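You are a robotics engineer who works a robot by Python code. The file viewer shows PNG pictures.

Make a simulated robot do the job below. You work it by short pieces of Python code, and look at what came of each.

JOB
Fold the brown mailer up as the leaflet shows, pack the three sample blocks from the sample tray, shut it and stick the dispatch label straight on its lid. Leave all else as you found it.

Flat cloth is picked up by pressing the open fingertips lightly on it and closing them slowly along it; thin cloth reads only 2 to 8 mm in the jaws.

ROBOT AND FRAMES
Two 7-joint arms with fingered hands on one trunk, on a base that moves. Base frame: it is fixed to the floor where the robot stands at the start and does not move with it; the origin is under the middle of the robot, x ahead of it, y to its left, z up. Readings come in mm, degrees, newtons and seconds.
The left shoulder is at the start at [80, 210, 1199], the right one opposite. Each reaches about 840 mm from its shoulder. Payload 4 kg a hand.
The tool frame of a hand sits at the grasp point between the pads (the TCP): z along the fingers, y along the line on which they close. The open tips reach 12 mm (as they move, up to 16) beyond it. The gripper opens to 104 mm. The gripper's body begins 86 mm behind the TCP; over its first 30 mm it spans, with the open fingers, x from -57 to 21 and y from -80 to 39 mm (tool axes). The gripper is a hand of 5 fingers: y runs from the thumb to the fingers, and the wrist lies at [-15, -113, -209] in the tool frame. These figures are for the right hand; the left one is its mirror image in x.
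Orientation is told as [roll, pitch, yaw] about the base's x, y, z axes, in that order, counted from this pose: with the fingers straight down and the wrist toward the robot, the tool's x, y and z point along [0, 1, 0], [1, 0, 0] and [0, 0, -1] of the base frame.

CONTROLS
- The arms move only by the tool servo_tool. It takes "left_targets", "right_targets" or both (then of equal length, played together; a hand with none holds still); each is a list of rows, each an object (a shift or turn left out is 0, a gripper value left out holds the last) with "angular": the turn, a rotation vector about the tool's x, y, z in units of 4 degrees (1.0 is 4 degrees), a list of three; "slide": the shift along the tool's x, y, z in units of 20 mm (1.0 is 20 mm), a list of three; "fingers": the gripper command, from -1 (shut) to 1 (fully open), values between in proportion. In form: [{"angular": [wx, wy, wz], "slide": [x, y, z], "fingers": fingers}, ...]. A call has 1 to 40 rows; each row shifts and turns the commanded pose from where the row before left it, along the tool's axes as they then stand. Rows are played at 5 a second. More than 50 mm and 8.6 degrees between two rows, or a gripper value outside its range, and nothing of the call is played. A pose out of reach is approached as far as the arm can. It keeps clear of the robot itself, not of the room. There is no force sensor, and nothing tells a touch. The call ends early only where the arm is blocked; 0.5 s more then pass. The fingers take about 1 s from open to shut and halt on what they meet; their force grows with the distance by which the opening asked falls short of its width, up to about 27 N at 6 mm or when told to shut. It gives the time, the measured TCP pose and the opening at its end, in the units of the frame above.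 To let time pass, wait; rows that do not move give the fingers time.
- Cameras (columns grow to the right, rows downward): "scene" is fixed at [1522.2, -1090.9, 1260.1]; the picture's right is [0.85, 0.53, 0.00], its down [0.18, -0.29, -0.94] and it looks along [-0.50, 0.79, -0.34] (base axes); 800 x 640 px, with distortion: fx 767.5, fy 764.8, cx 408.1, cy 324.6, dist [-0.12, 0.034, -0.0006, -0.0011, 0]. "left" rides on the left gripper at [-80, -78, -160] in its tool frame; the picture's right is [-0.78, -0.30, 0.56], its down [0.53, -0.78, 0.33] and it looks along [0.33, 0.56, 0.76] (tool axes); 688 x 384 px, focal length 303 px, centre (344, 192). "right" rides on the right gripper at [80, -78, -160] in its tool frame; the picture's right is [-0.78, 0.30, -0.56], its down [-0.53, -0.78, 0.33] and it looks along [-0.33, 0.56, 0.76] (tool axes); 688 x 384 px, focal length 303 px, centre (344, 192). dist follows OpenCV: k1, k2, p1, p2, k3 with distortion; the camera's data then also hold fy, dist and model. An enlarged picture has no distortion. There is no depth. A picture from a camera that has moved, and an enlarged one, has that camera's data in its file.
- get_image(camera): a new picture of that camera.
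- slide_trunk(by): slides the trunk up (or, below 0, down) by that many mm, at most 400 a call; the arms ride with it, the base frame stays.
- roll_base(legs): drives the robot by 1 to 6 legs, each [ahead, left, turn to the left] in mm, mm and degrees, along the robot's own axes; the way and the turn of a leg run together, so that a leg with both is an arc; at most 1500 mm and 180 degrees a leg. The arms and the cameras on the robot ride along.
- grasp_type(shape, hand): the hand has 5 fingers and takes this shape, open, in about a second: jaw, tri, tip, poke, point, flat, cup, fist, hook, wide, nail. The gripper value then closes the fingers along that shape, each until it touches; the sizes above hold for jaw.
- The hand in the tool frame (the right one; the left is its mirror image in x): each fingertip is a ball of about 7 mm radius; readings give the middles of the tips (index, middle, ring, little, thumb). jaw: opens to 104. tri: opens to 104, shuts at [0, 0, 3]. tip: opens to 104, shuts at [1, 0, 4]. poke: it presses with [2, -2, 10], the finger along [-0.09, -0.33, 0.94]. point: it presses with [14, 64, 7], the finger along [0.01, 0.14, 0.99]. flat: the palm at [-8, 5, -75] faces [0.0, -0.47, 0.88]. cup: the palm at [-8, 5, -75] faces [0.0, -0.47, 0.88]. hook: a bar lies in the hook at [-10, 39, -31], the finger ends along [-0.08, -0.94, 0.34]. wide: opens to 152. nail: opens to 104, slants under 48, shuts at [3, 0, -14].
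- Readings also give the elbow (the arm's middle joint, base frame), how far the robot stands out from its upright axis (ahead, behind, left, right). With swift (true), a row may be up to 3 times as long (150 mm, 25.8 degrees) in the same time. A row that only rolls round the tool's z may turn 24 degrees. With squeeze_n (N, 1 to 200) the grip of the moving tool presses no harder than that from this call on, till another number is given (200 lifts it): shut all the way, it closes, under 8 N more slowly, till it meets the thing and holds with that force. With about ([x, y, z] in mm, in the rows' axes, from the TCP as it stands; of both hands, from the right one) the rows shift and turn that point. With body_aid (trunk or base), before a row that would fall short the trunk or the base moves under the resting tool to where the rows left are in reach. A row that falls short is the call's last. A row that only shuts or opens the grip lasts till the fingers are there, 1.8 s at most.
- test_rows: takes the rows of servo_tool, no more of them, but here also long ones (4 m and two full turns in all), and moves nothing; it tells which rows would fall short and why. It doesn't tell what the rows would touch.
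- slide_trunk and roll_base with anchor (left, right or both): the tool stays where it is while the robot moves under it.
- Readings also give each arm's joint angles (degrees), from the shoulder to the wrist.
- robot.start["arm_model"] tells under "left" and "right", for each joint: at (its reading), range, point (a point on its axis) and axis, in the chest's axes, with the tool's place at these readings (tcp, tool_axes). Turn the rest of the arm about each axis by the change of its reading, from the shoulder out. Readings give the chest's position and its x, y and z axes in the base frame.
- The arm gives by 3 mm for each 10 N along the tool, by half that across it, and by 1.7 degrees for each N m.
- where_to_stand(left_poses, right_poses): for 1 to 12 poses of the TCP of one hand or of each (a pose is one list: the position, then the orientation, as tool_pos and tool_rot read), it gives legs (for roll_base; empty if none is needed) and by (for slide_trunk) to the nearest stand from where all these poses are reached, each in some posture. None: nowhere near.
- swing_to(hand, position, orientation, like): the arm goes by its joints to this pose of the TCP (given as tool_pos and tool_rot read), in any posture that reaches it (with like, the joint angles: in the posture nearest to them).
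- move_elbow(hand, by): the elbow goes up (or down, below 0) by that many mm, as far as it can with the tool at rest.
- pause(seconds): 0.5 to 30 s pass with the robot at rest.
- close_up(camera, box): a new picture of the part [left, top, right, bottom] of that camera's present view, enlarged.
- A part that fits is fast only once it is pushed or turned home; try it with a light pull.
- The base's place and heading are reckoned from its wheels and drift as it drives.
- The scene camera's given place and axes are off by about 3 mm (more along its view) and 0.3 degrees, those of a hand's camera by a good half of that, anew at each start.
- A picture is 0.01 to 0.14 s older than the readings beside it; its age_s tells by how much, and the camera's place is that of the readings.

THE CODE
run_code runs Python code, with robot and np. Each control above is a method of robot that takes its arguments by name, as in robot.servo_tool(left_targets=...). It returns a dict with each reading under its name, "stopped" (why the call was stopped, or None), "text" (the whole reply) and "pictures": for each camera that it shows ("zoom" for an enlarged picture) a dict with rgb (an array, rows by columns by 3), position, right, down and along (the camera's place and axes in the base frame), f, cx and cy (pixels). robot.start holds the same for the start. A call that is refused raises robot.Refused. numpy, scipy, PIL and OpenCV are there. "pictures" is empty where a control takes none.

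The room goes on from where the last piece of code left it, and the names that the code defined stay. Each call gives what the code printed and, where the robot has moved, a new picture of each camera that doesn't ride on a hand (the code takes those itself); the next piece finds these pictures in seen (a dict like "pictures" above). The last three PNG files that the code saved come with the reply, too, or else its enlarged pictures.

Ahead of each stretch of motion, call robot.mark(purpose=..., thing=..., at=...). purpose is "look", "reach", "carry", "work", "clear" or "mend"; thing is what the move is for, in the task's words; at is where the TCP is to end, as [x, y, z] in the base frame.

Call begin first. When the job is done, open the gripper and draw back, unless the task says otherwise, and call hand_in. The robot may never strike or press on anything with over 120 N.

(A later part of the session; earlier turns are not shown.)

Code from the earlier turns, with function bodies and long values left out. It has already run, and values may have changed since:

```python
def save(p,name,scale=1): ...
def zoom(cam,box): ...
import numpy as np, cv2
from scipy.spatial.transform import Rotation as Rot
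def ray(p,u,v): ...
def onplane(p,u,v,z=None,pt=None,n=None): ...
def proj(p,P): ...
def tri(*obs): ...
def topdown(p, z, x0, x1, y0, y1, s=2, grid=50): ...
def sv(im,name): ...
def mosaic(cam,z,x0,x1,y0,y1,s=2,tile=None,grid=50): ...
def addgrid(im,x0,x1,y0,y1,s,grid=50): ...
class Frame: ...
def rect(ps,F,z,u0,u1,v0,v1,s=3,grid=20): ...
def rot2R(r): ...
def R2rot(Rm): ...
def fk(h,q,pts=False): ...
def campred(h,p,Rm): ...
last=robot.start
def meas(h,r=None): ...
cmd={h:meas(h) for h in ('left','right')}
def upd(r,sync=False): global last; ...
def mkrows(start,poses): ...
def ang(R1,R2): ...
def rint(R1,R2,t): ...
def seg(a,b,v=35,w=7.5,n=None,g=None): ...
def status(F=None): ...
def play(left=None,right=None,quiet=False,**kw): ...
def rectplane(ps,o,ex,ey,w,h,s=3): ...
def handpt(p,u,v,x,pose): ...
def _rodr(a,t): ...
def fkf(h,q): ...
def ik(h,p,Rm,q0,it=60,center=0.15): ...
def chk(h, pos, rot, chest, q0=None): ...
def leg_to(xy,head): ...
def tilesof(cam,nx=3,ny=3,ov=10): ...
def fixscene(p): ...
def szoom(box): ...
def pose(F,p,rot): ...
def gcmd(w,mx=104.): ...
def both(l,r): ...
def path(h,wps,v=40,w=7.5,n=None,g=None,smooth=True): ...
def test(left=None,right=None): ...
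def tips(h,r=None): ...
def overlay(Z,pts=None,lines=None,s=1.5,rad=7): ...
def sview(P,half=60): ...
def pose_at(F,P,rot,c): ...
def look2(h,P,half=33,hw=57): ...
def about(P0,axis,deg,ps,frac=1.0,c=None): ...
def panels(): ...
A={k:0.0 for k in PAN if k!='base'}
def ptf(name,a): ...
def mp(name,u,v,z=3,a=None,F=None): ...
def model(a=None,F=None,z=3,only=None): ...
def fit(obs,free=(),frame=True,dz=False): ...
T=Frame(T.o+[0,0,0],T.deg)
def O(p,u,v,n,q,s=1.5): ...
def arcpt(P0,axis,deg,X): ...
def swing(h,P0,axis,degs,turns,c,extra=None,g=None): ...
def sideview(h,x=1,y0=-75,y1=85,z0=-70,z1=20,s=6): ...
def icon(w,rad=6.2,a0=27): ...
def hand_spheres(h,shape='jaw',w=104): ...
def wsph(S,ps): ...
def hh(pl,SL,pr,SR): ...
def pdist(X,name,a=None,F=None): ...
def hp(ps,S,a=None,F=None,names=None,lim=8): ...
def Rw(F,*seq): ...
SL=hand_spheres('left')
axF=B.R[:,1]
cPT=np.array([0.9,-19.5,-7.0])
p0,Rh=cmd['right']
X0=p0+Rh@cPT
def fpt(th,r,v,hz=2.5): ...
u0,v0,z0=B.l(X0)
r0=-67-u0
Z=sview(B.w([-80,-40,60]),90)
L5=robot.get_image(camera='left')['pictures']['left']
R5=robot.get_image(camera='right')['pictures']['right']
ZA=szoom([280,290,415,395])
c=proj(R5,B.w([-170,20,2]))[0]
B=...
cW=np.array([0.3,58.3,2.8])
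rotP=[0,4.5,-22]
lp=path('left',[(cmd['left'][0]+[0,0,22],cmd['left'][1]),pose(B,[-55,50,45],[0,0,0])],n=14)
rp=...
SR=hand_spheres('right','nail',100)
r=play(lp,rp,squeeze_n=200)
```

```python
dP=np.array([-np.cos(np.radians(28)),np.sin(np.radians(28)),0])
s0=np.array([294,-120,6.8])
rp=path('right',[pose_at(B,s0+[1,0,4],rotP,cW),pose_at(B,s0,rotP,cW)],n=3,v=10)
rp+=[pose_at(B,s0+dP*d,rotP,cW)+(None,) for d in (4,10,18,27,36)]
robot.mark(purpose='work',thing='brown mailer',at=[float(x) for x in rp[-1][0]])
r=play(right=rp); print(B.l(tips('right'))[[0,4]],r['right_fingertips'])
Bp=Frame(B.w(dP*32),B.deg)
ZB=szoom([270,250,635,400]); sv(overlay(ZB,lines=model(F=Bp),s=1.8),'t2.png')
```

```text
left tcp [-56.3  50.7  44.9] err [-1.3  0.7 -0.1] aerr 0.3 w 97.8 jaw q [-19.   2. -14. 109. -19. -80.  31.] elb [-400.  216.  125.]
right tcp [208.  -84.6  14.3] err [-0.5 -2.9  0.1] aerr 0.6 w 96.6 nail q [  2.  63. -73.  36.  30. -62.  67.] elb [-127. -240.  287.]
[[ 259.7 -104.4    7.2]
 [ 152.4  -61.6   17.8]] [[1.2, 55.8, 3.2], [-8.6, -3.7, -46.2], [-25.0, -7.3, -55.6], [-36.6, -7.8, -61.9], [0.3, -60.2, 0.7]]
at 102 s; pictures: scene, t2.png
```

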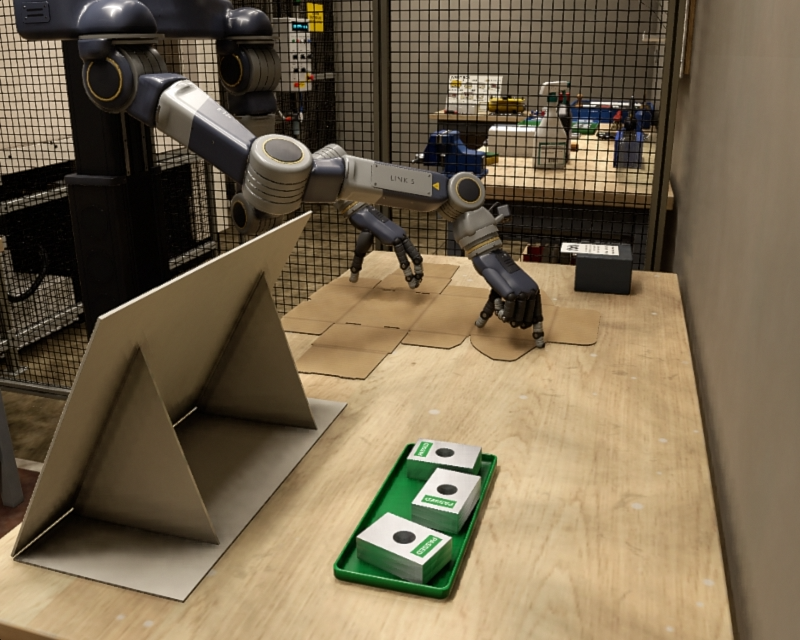

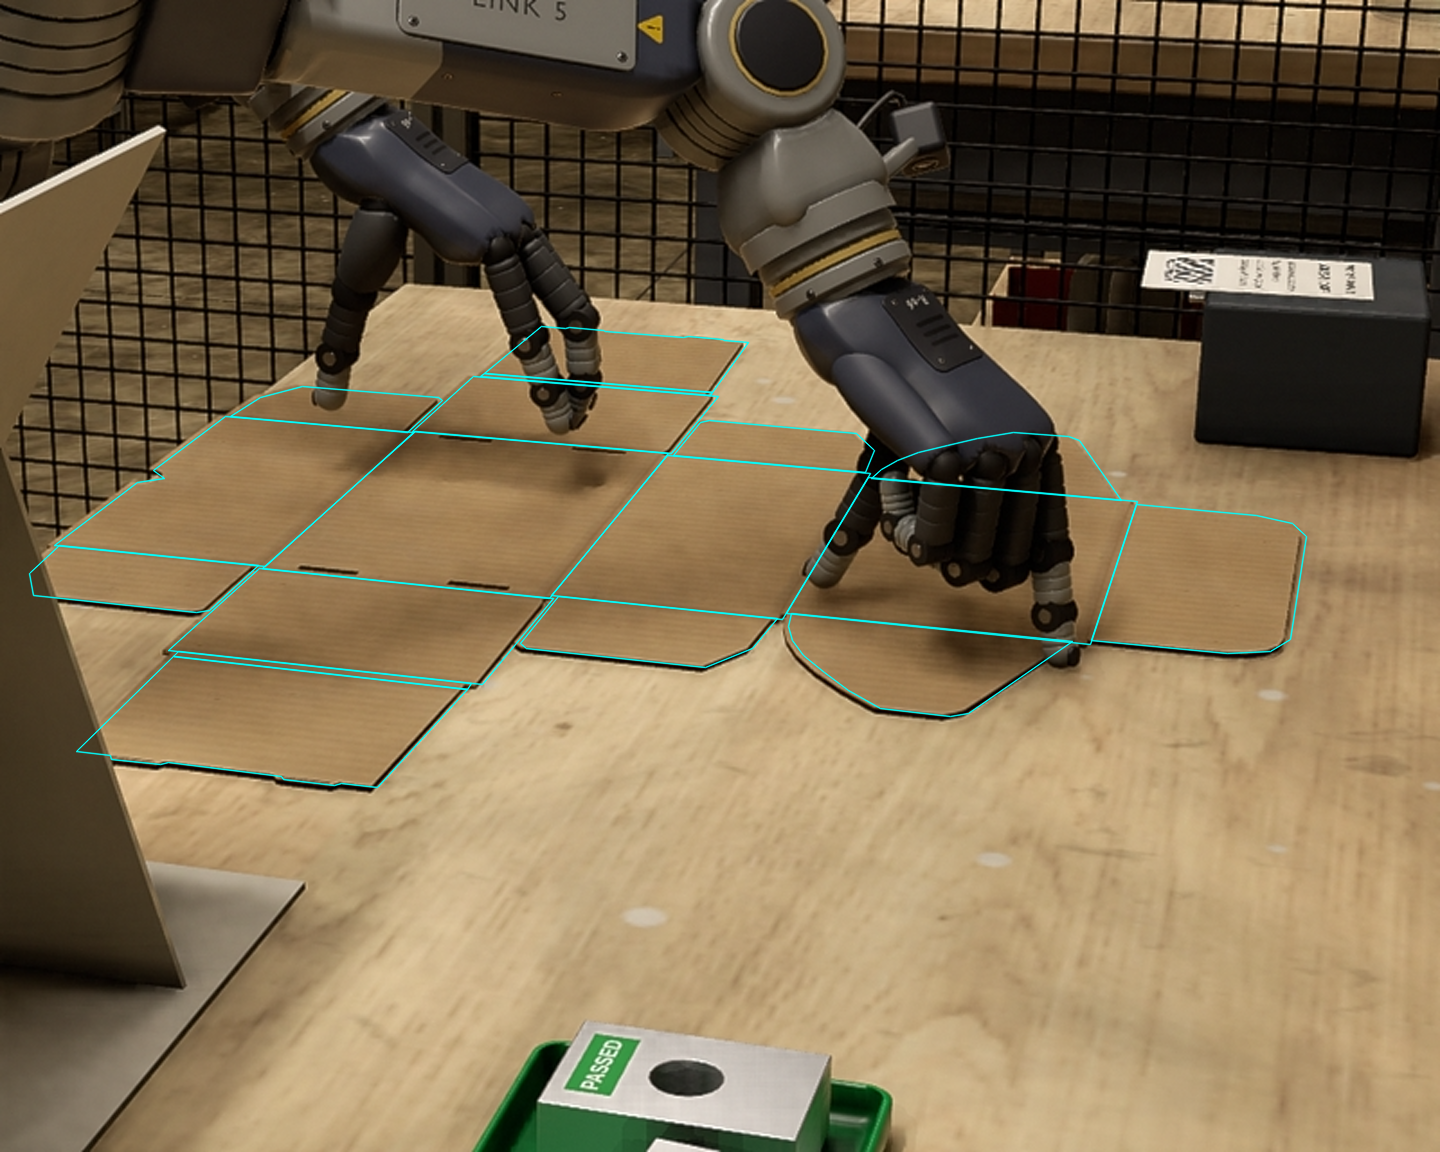

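```python
def baseF(r=None):
    x,y,hd=(r or last)['robot x, y, heading']; return Frame([x,y,0],hd)
def drive(legs,**kw):
    F0=baseF(); r=upd(robot.roll_base(legs=legs,**kw)); F1=baseF()
    for h in cmd:
        if kw.get('anchor') in (h,'both'): continue
        cmd[h]=(F1.w(F0.l(cmd[h][0])),F1.R@F0.R.T@cmd[h][1])
    print('base',T.l(F1.o)[:2],'head %.2f'%(F1.deg-T.deg),r['stopped']); return r,F0,F1
robot.mark(purpose='work',thing='brown mailer',at=[float(x) for x in cmd['right'][0]+B.R@np.array([-122,65,0])])
r,F0,F1=drive([[-122,65,0]]); status()
B=Frame(F1.w(F0.l(Bp.o)),Bp.deg+F1.deg-F0.deg); print(T.l(B.o),B.deg-T.deg)
ZB=szoom([240,240,570,390]); sv(overlay(ZB,lines=model(),s=1.8),'t2.png')
L5=robot.get_image(camera='left')['pictures']['left']; R5=robot.get_image(camera='right')['pictures']['right']
sv(overlay(L5,lines=model(),s=2),'l.png'); sv(overlay(R5,lines=model(),s=2),'r.png')
```

```text
base [-599.9   65.6] head -0.06 None
left tcp [-180.1  115.4   44.1] err [-0.4  0.2 -0.9] aerr 0.4 w 97.8 jaw q [-19.   2. -14. 109. -19. -80.  31.] elb [-522.  281.  127.]
right tcp [ 82.7 -16.1  16.1] err [-1.3 -0.1  1.9] aerr 0.6 w 99.9 nail q [  1.  64. -73.  36.  30. -61.  67.] elb [-251. -173.  288.]
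[-154.7   80.9    0. ] -0.1017811235803272
at 108 s; pictures: scene, t2.png, l.png, r.png
```

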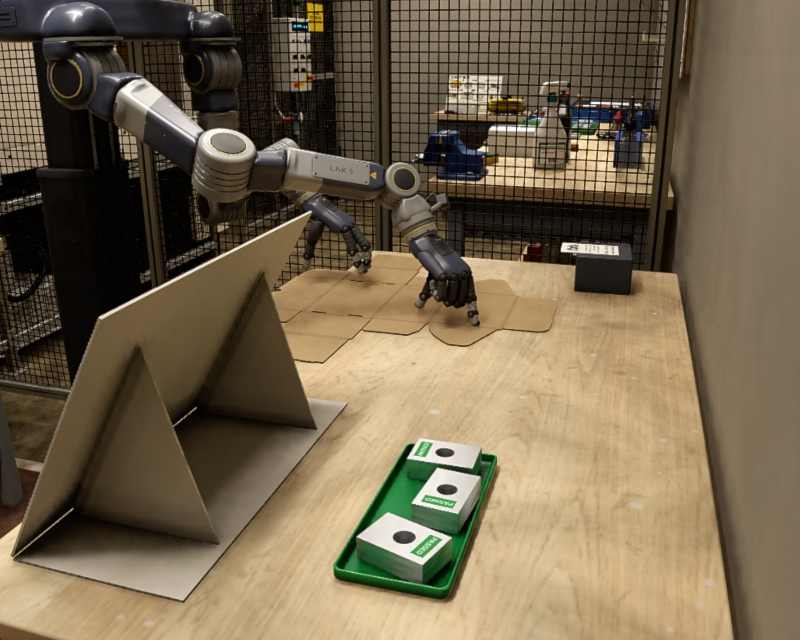

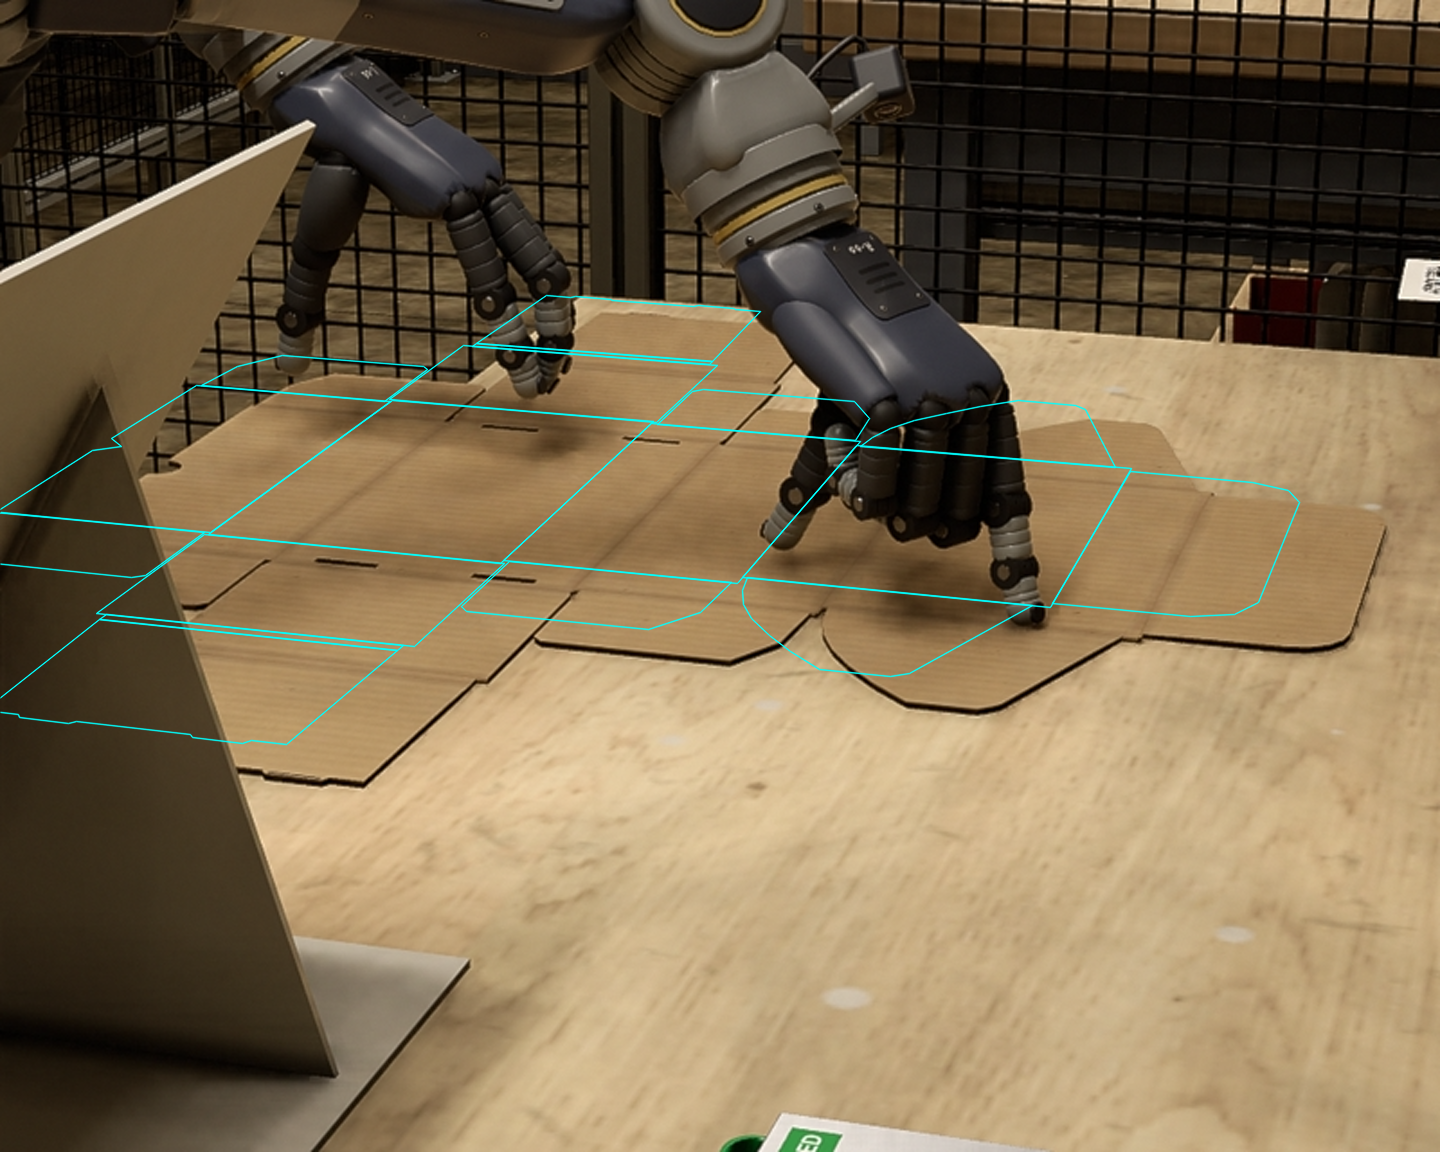

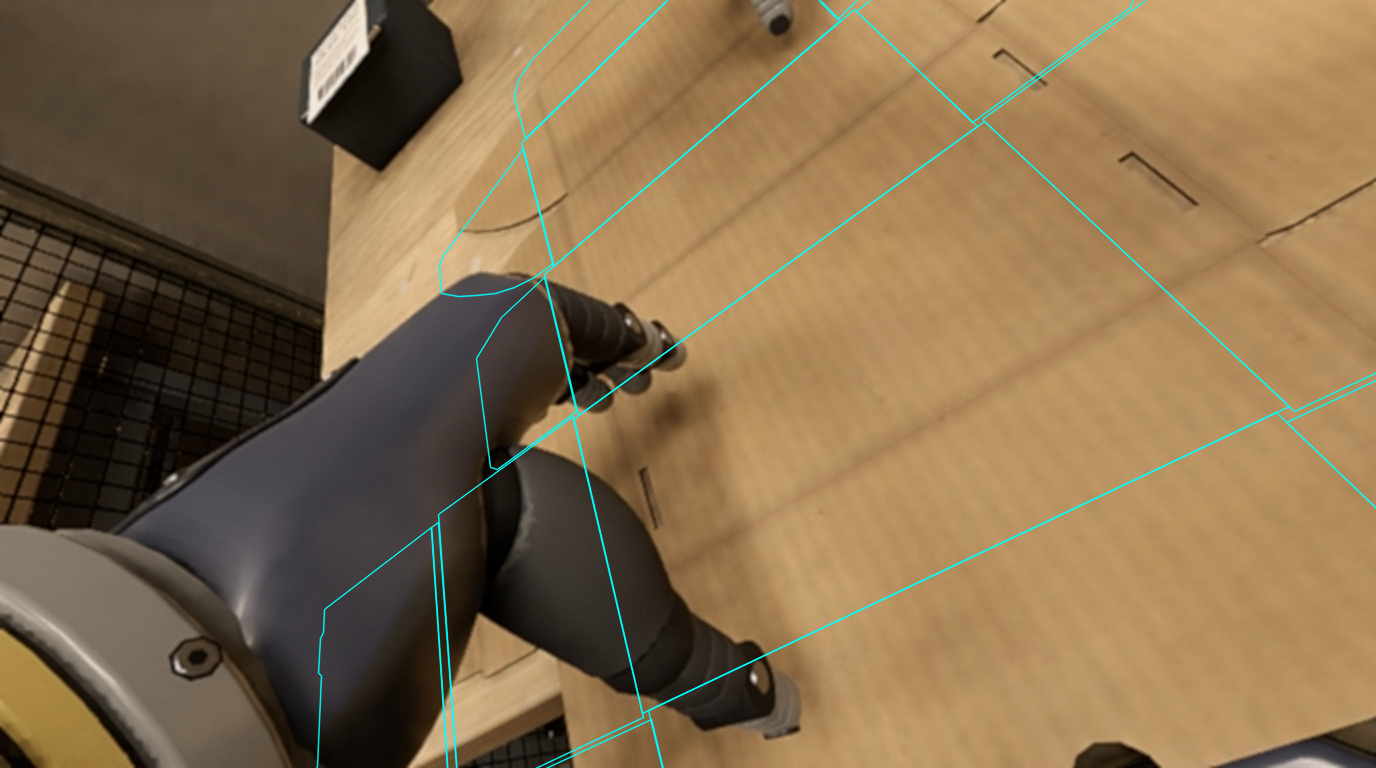

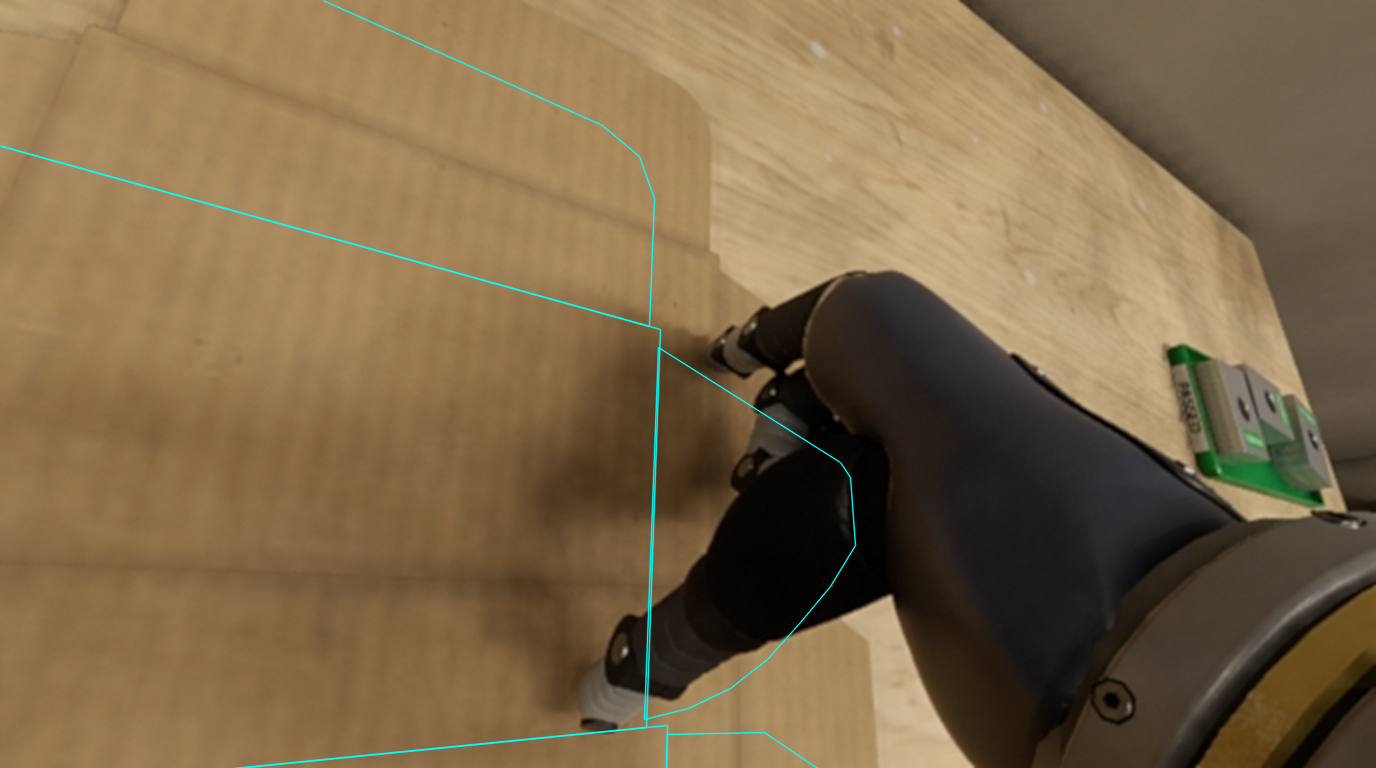

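```python
B=Frame(B.w([35,-20,0]),B.deg)
print('scene'); Bsc,_=fit([O(ZB,365,781,'Ir',(61,-319.5,3),1.8),O(ZB,486,680,'Sr',(68.5,-211.5,3),1.8),O(ZB,1143,636,'D',(300,-98,3),1.8),O(ZB,731,660,'EKr',(151,-167.5,3),1.8),O(ZB,1213,493,'D',(300,98,3),1.8),O(ZB,510,428,'base',(-35,101.5,3),1.8),O(ZB,651,439,'base',(35,101.5,3),1.8)])
B=Bsc
TL=tilesof('left'); TR=tilesof('right')
sv(rect(TL,B,3,-180,200,-200,240,s=2.8),'t1.png'); sv(rect(TR,B,3,120,400,-200,140,s=3.2),'t2.png')
```

```text
scene
fit [-113.8   56.1    0. ] turn -0.09 {} res [0.4 1.6 1.4 0.8 0.9 0.6 0.9]
at 115 s; pictures: t1.png, t2.png
```

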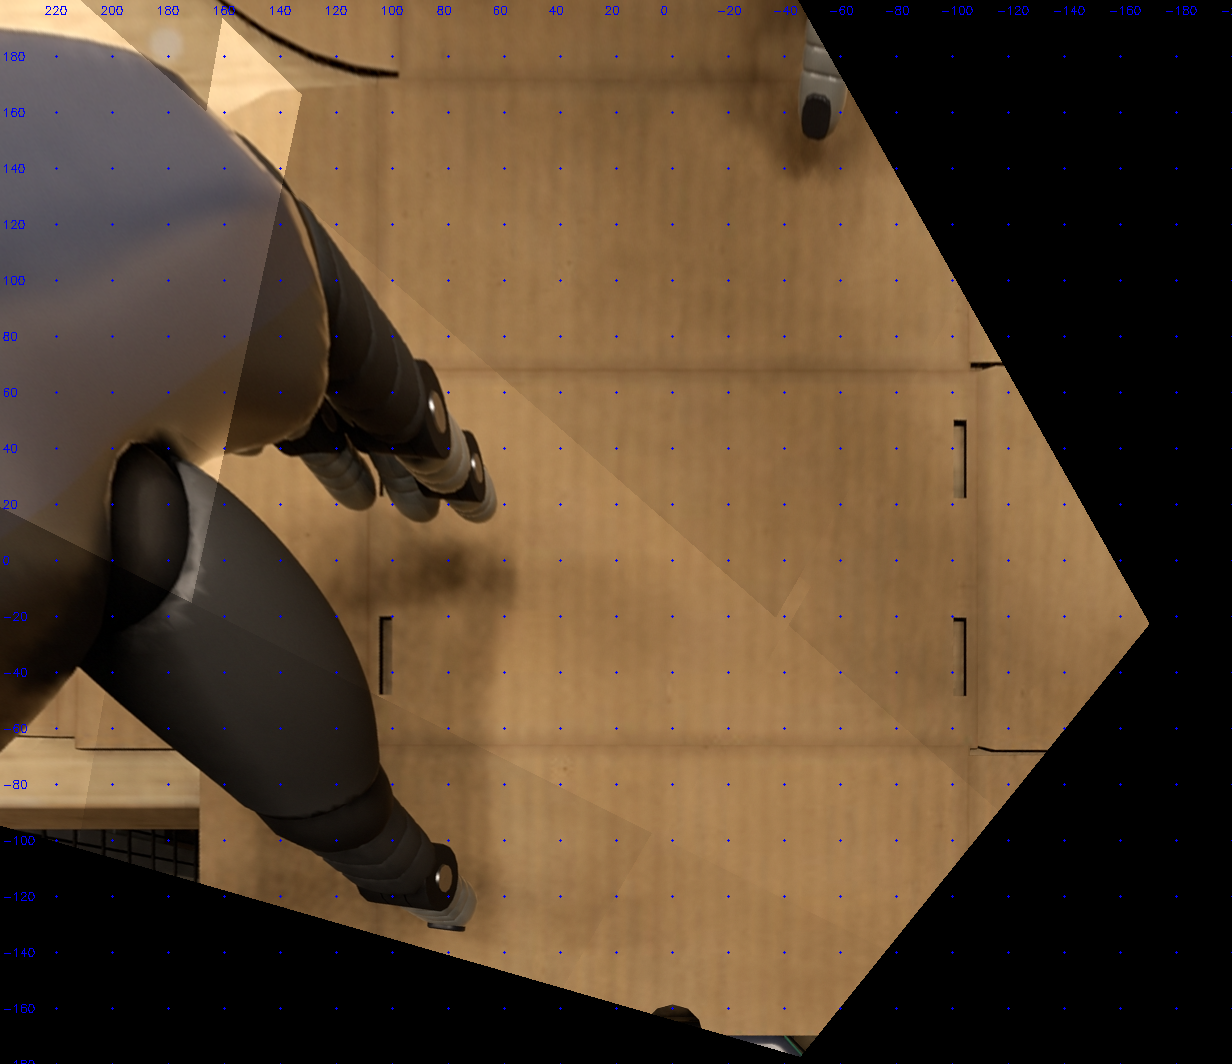

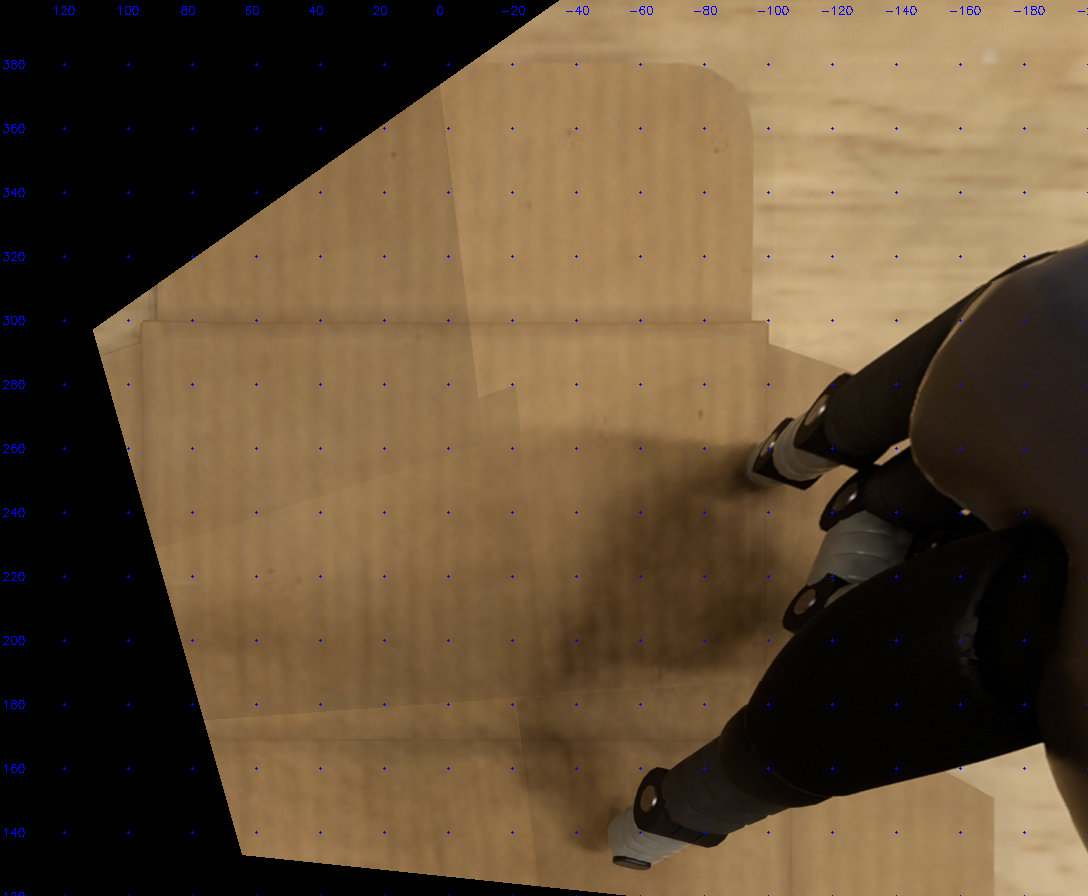

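```python
B=Frame(B.w([0.5,-0.5,0]),B.deg)
cTh=np.array([0.2,-59.5,1.5])
lp=path('left',[pose_at(B,[-150,35,24],[0,-20,0],cTh)],n=4,g=None)
rp=path('right',[(cmd['right'][0]+[0,0,14],cmd['right'][1]),pose(B,[245,-112,42],[0,-6,-16])],n=4,v=20)
test(lp,rp)
robot.mark(purpose='reach',thing='brown mailer back wall',at=[float(x) for x in rp[-1][0]])
r=play(lp,rp,quiet=True)
r=upd(robot.grasp_type(shape='hook',hand='right')); print(r['right_fingertips'],r['right_grip_width']); status()
sv(sideview('right',x=0,y0=-85,y1=95,z0=-110,z1=20,s=6),'t1.png')
R5=robot.get_image(camera='right')['pictures']['right']; sv(overlay(R5,lines=model(),s=2),'r.png')
```

```text
TEST every row is in reach
left fingertips at the last pose, as now bent (base frame): [[634.0, 65.0, 861.0], [631.0, 82.0, 860.0], [625.0, 98.0, 864.0], [612.0, 110.0, 881.0], [527.0, 39.0, 822.0]]
right fingertips at the last pose, as now bent (base frame): [[1007.0, 13.0, 847.0], [938.0, 3.0, 888.0], [934.0, -13.0, 897.0], [932.0, -24.0, 903.0], [888.0, 12.0, 834.0]]
[[8.0, 33.8, -15.7], [-10.9, 37.1, -9.7], [-27.5, 33.0, -14.0], [-48.0, 24.8, -28.9], [49.8, 49.4, -41.0]] 40.1
left tcp [-95.6  36.5  45.9] err [-1.   1.7  0.1] aerr 0.2 w 97.8 jaw q [-26. -12. -22. 111. -49. -61.  55.] elb [-482.  262.  139.]
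right tcp [ 243.7 -113.3   42.9] err [-1.3 -1.3  0.9] aerr 0.3 w 40.1 hook q [  7.  64. -75.  37.  24. -52.  63.] elb [-142. -248.  290.]
at 123 s; pictures: scene, t1.png, r.png
```

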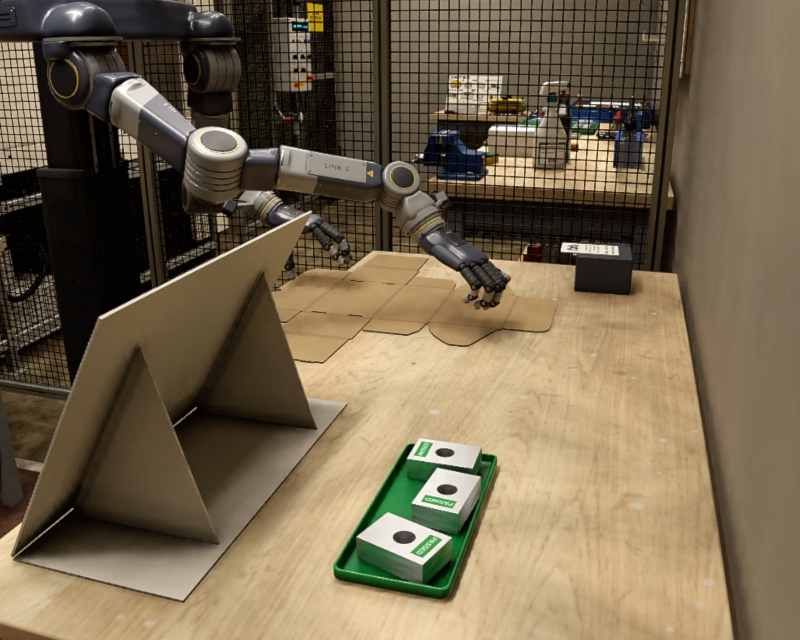

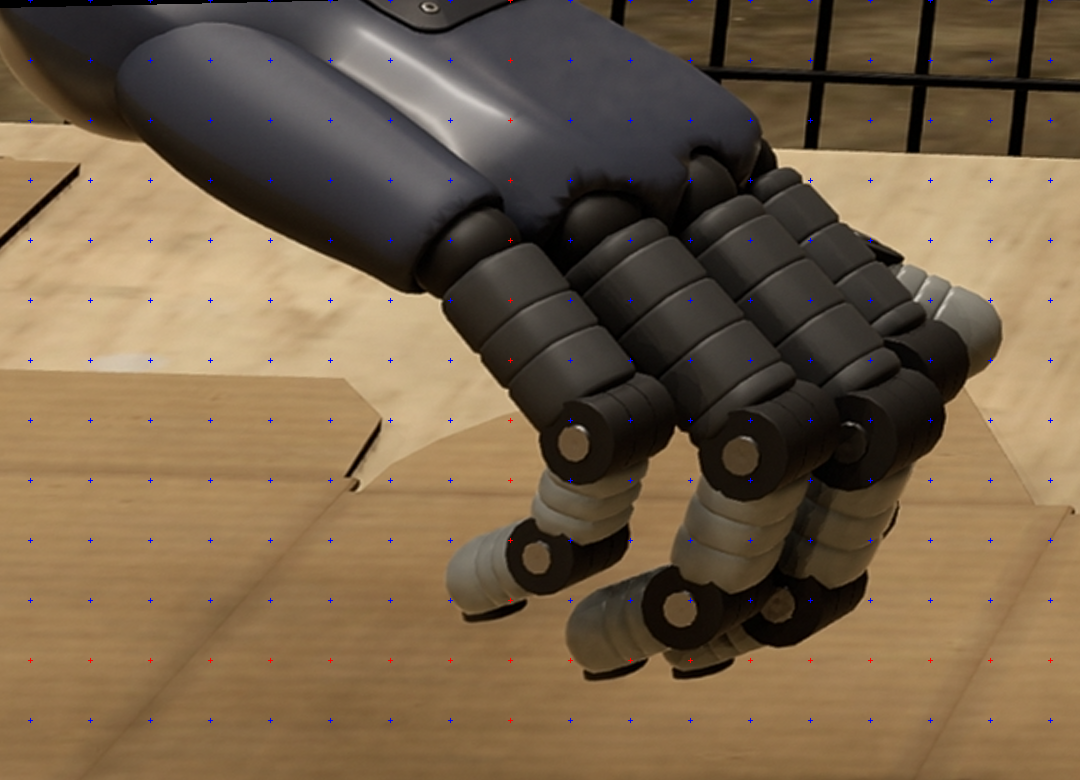

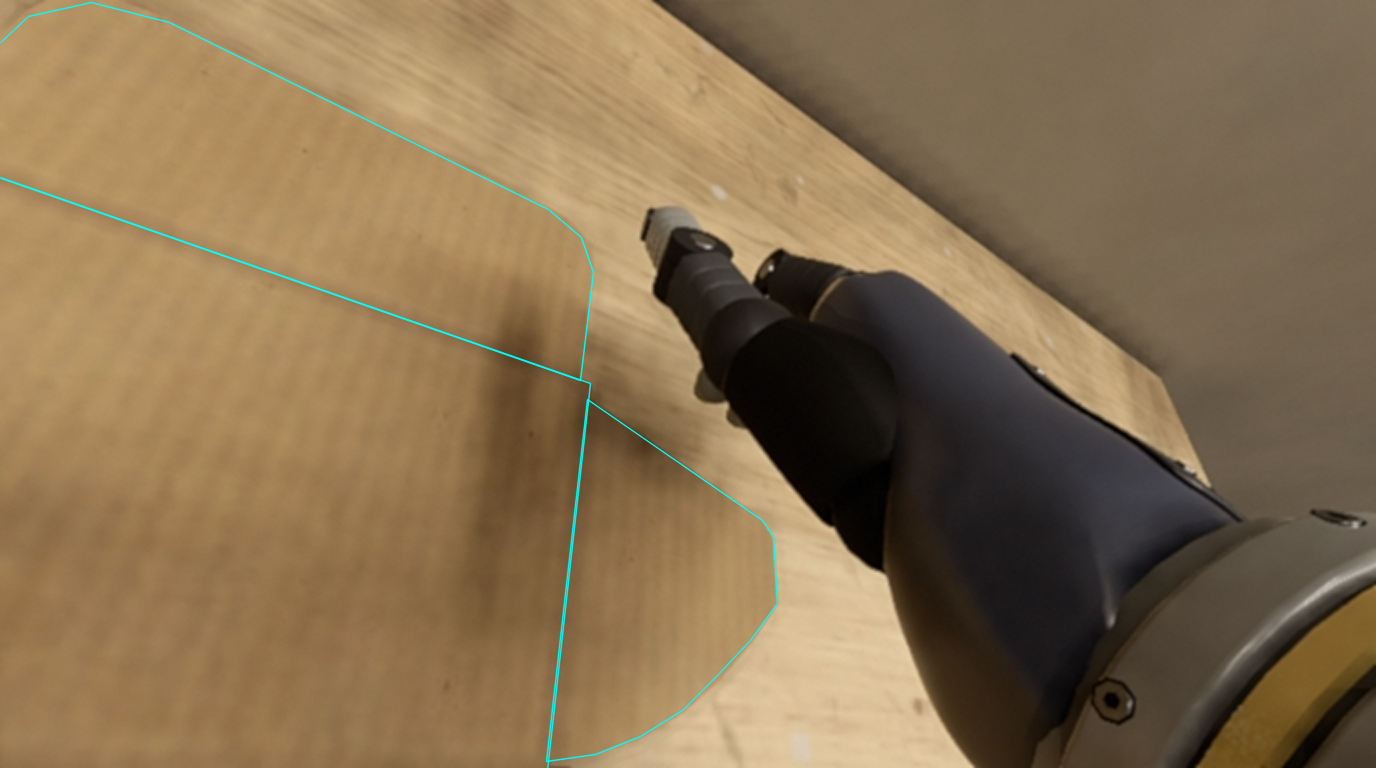

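```python
cH=np.array([8,33.8,-15.7])
def Rhook(phi,rho): return Rw(B,('y',rho),('z',-19),('y',-phi))
ful=np.array([-87,35,0.5])
def thumbpt(al,lev=63): 
    a=np.radians(al); return ful+np.array([-lev*np.cos(a)-11.5*np.sin(a),0,-lev*np.sin(a)+11.5*np.cos(a)])
Rk=Rhook(8,0)
rp=path('right',[(B.w([296,-149,34])-Rk@cH,Rk),(B.w([295,-149,19])-Rk@cH,Rk)],n=4,v=15)
lp=[(cmd['left'][0],cmd['left'][1],None)]*1+[pose_at(B,thumbpt(al),[0,-20-0.3*max(al,0),0],cTh)+(None,) for al in (-7,-3,0,3,6,9,12,14)]
test(lp,rp)
robot.mark(purpose='work',thing='brown mailer',at=[float(x) for x in lp[-1][0]])
r=play(lp,rp); print(B.l(tips('right')),B.l(tips('left'))[[1,4]])
ZB=szoom([250,220,580,390]); sv(overlay(ZB,lines=model(),s=1.8),'t2.png')
```

```text
TEST every row is in reach
left fingertips at the last pose, as now bent (base frame): [[631.0, 64.0, 841.0], [627.0, 81.0, 840.0], [622.0, 97.0, 844.0], [607.0, 108.0, 861.0], [526.0, 39.0, 794.0]]
right fingertips at the last pose, as now bent (base frame): [[1005.0, -9.0, 821.0], [1009.0, -26.0, 814.0], [1002.0, -44.0, 818.0], [990.0, -64.0, 830.0], [1018.0, 32.0, 850.0]]
left tcp [-97.7  36.   21.5] err [-0.4  1.2 -0.7] aerr 0.3 w 94.6 jaw q [-26. -16. -22. 106. -58. -54.  65.] elb [-492.  267.  143.]
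right tcp [ 263.  -146.3    2.1] err [ 0.1 -0.8  3.5] aerr 0.5 w 40.1 hook q [  4.  62. -73.  23.  22. -40.  65.] elb [-147. -237.  282.]
[[ 293.9 -149.4   23.7]
 [ 293.3 -167.7   16.6]
 [ 281.  -182.6   20.6]
 [ 264.6 -198.4   33. ]
 [ 318.1 -114.3   52.3]] [[ -41.7   47.    42.6]
 [-152.    36.9   -2.6]]
at 128 s; pictures: scene, t2.png
```

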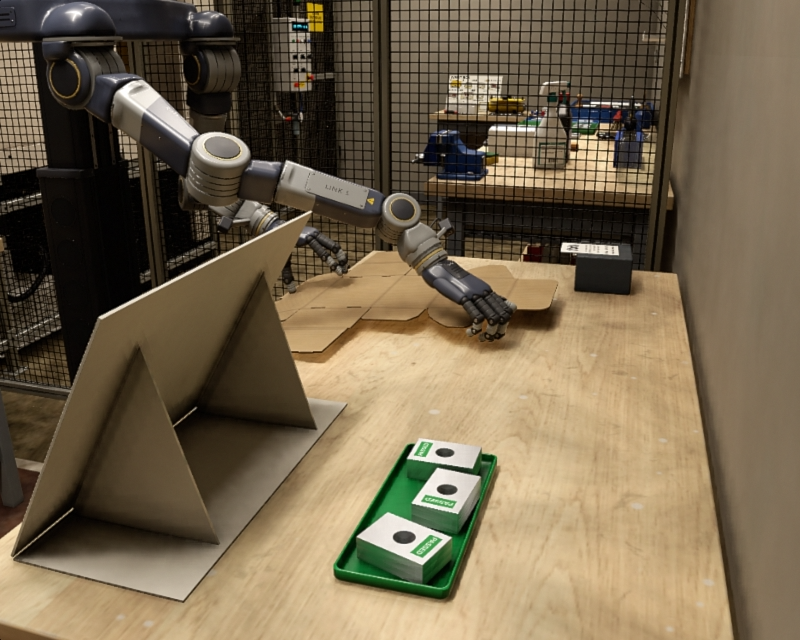

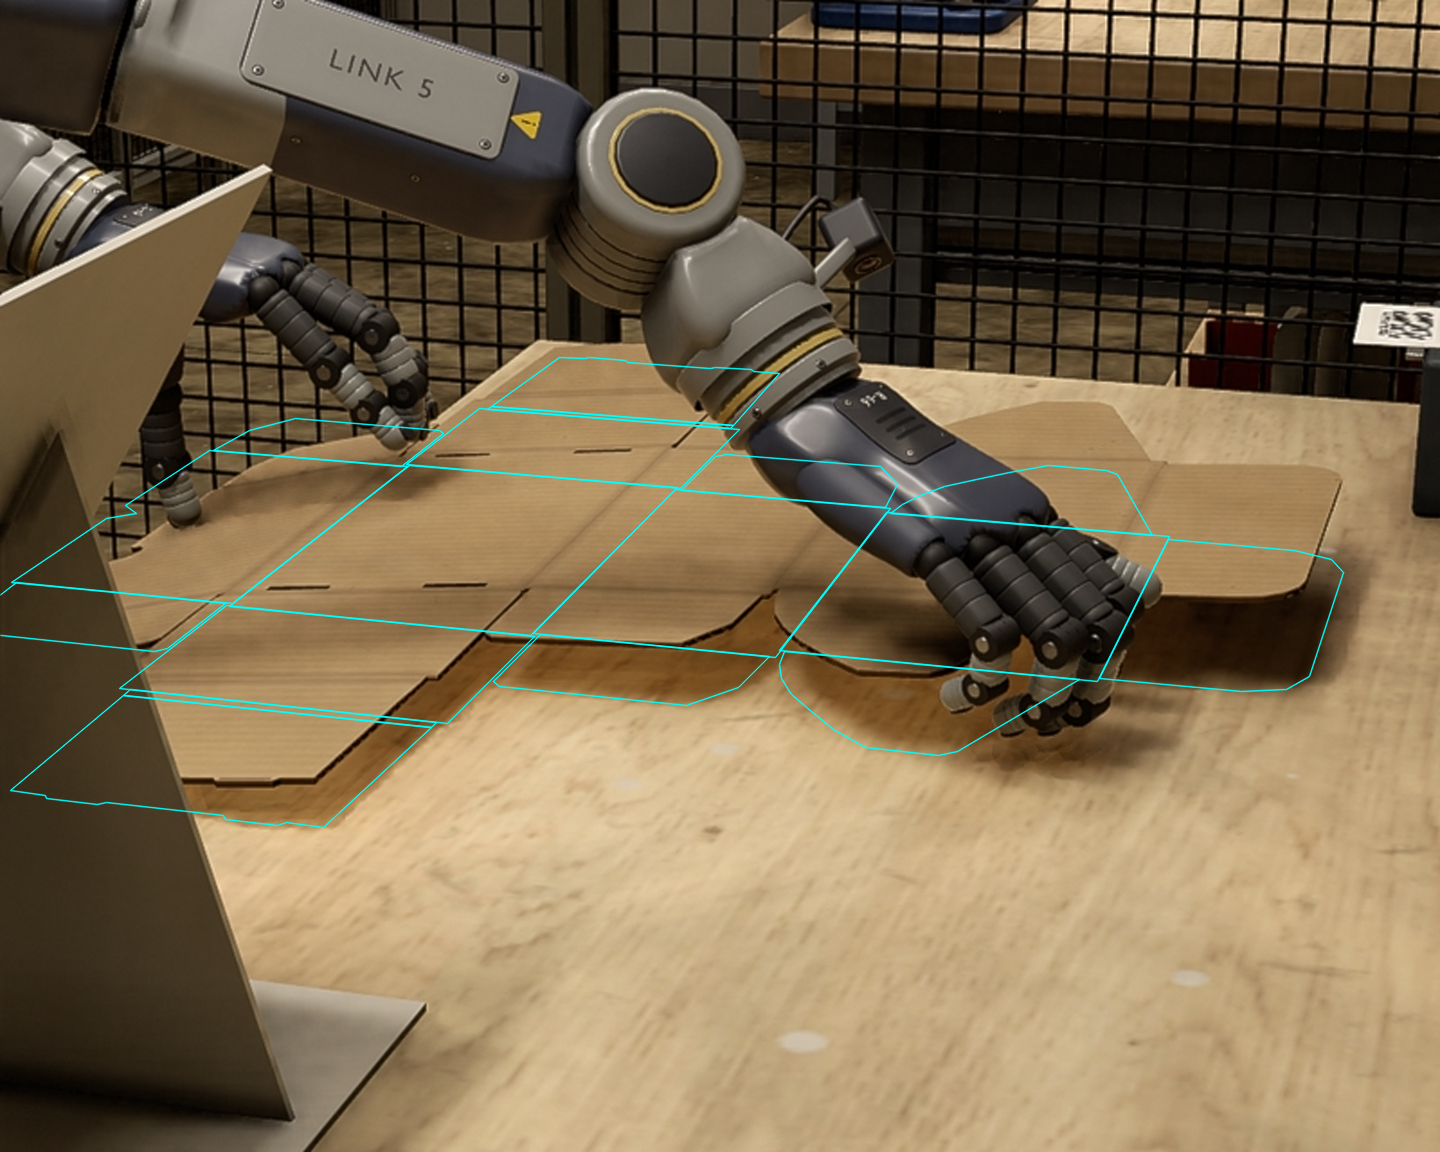

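```python
lp=[pose_at(B,thumbpt(al),[0,-20-0.3*al,0],cTh)+(None,) for al in (15.5,16.8,16.8)]
rp=[(B.w(P)-Rk@cH,Rk,None) for P in ([295,-149,18],[295,-149,17],[293,-148.5,17],[285,-145.5,17],[276,-142.5,18],[268,-139.5,21],[267,-139,27])]
robot.mark(purpose='reach',thing='brown mailer back wall',at=[float(x) for x in rp[-1][0]])
r=play(lp,rp); print(B.l(tips('right')),B.l(tips('left'))[[1,4]])
sv(overlay(sview(tips('right')[0],60),tips('right')),'t1.png')
R5=robot.get_image(camera='right')['pictures']['right']; save(R5,'r.png',2)
```

```text
left tcp [-98.3  34.7  19.1] err [-0.9 -0.1 -0.7] aerr 0.2 w 95.4 jaw q [-26. -16. -22. 105. -60. -53.  67.] elb [-494.  270.  144.]
right tcp [ 235.5 -136.3    7.5] err [ 0.5 -0.7  0.9] aerr 0.5 w 40.2 hook q [ 10.  60. -78.  38.  19. -48.  71.] elb [-155. -267.  273.]
[[ 266.3 -139.3   29.1]
 [ 265.8 -157.6   22. ]
 [ 253.5 -172.6   26. ]
 [ 235.3 -187.6   39.3]
 [ 290.4 -105.5   57.8]] [[ -42.6   45.9   41. ]
 [-148.2   34.7   -6.2]]
at 133 s; pictures: scene, t1.png, r.png
```

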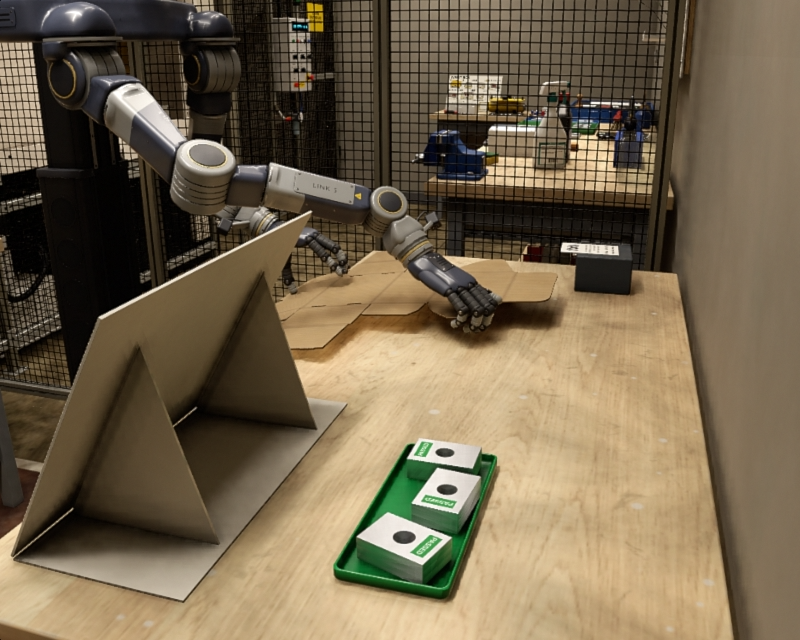

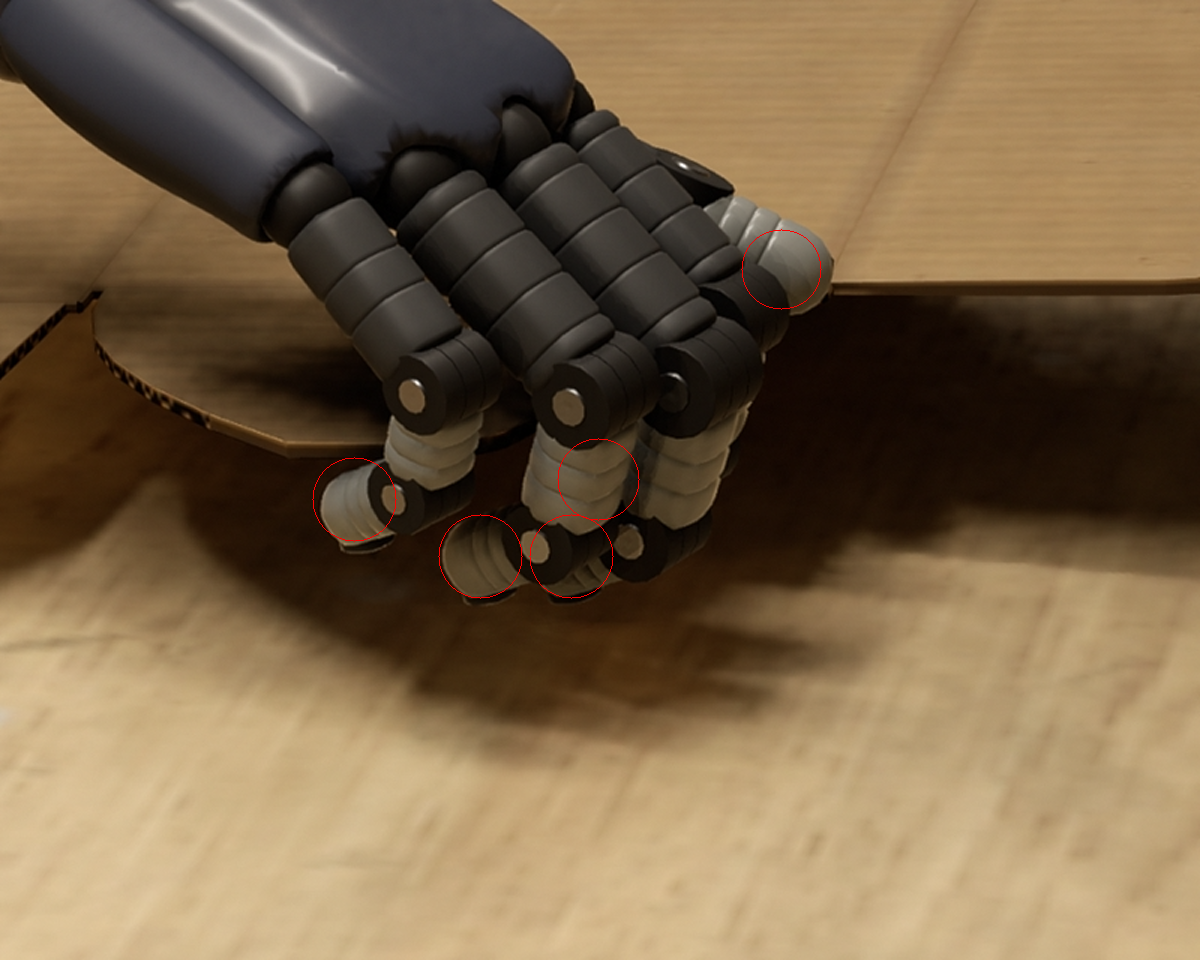

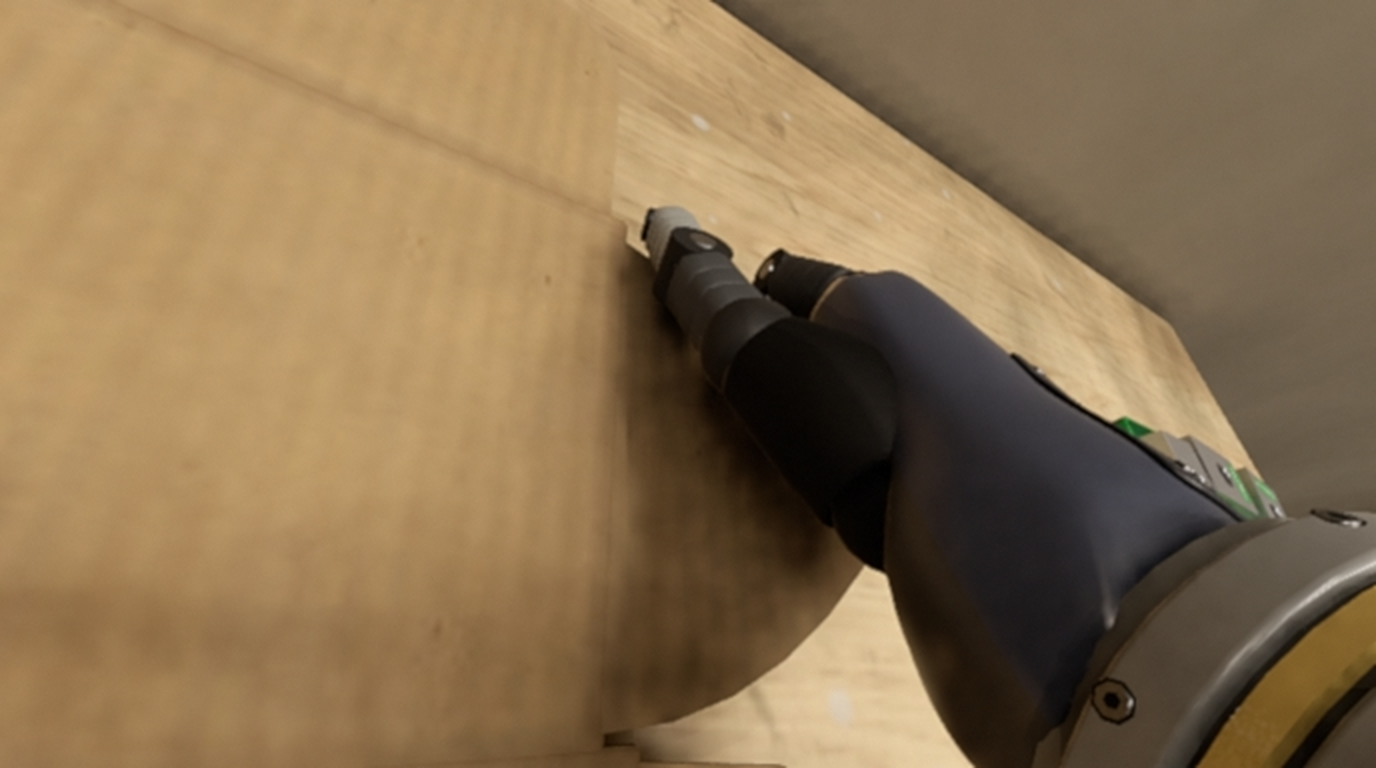

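```python
cM=np.array([11.2,59.0,4.0])
lp=path('left',[pose_at(B,thumbpt(4),[0,-16,0],cTh),pose_at(B,[-22,46,30],[0,-4,0],cM),pose_at(B,[-6,46,18],[0,3,0],cM)],n=6)
lp+=[pose_at(B,[-5,46,z],[0,3,0],cM)+(None,) for z in (11,7)]
robot.mark(purpose='work',thing='brown mailer back wall',at=[float(x) for x in lp[-1][0]])
def hookpose(th,r=None,phi=None,rho=None):
    r=r or np.interp(th,[7,15,30,50,70,90,140],[201.5,201,197,192,188,185,183])
    phi=phi or th*1.15
    rho=rho if rho is not None else np.interp(phi,[8,45,90,130,160],[0,33,65,85,98])
    Rm=Rhook(phi,rho); X=B.w([67+r*np.cos(np.radians(th)),-140,2.5+r*np.sin(np.radians(th))])
    return (X-Rm@cH,Rm,None)
rp=[cmd['right']+(None,)]*8+[hookpose(t) for t in (9,13,18,24,30,36,42,48)]
test(lp,rp)
robot.mark(purpose='work',thing='brown mailer back wall',at=[float(x) for x in rp[-1][0]])
r=play(lp,rp); print(B.l(tips('right'))[[0,4]],B.l(tips('left'))[[1,4]])
A['K']=45;A['D']=14
ZB=szoom([280,140,560,370]); sv(overlay(ZB,lines=model(),s=1.6),'t2.png')
```

```text
TEST every row is in reach
left fingertips at the last pose, as now bent (base frame): [[667.0, 75.0, 806.0], [663.0, 92.0, 805.0], [659.0, 108.0, 809.0], [653.0, 122.0, 828.0], [556.0, 48.0, 813.0]]
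right fingertips at the last pose, as now bent (base frame): [[906.0, -29.0, 946.0], [913.0, -44.0, 936.0], [908.0, -63.0, 935.0], [897.0, -86.0, 941.0], [911.0, 4.0, 984.0]]
left tcp [-64.   34.2  18.5] err [-0.3 -0.6  4.4] aerr 1.4 w 98.5 jaw q [-20.   6. -17. 102. -19. -78.  36.] elb [-396.  221.  124.]
right tcp [ 166.8 -135.8  124.6] err [-0.   0.   3.5] aerr 0.6 w 40.2 hook q [ 38.  56. -79.  82.  18. -55.  69.] elb [-221. -370.  255.]
[[ 195.4 -140.9  149.6]
 [ 209.3 -110.5  188.3]] [[  -4.4   45.2   13.2]
 [-124.8   34.3   19.7]]
at 137 s; pictures: scene, t2.png
```

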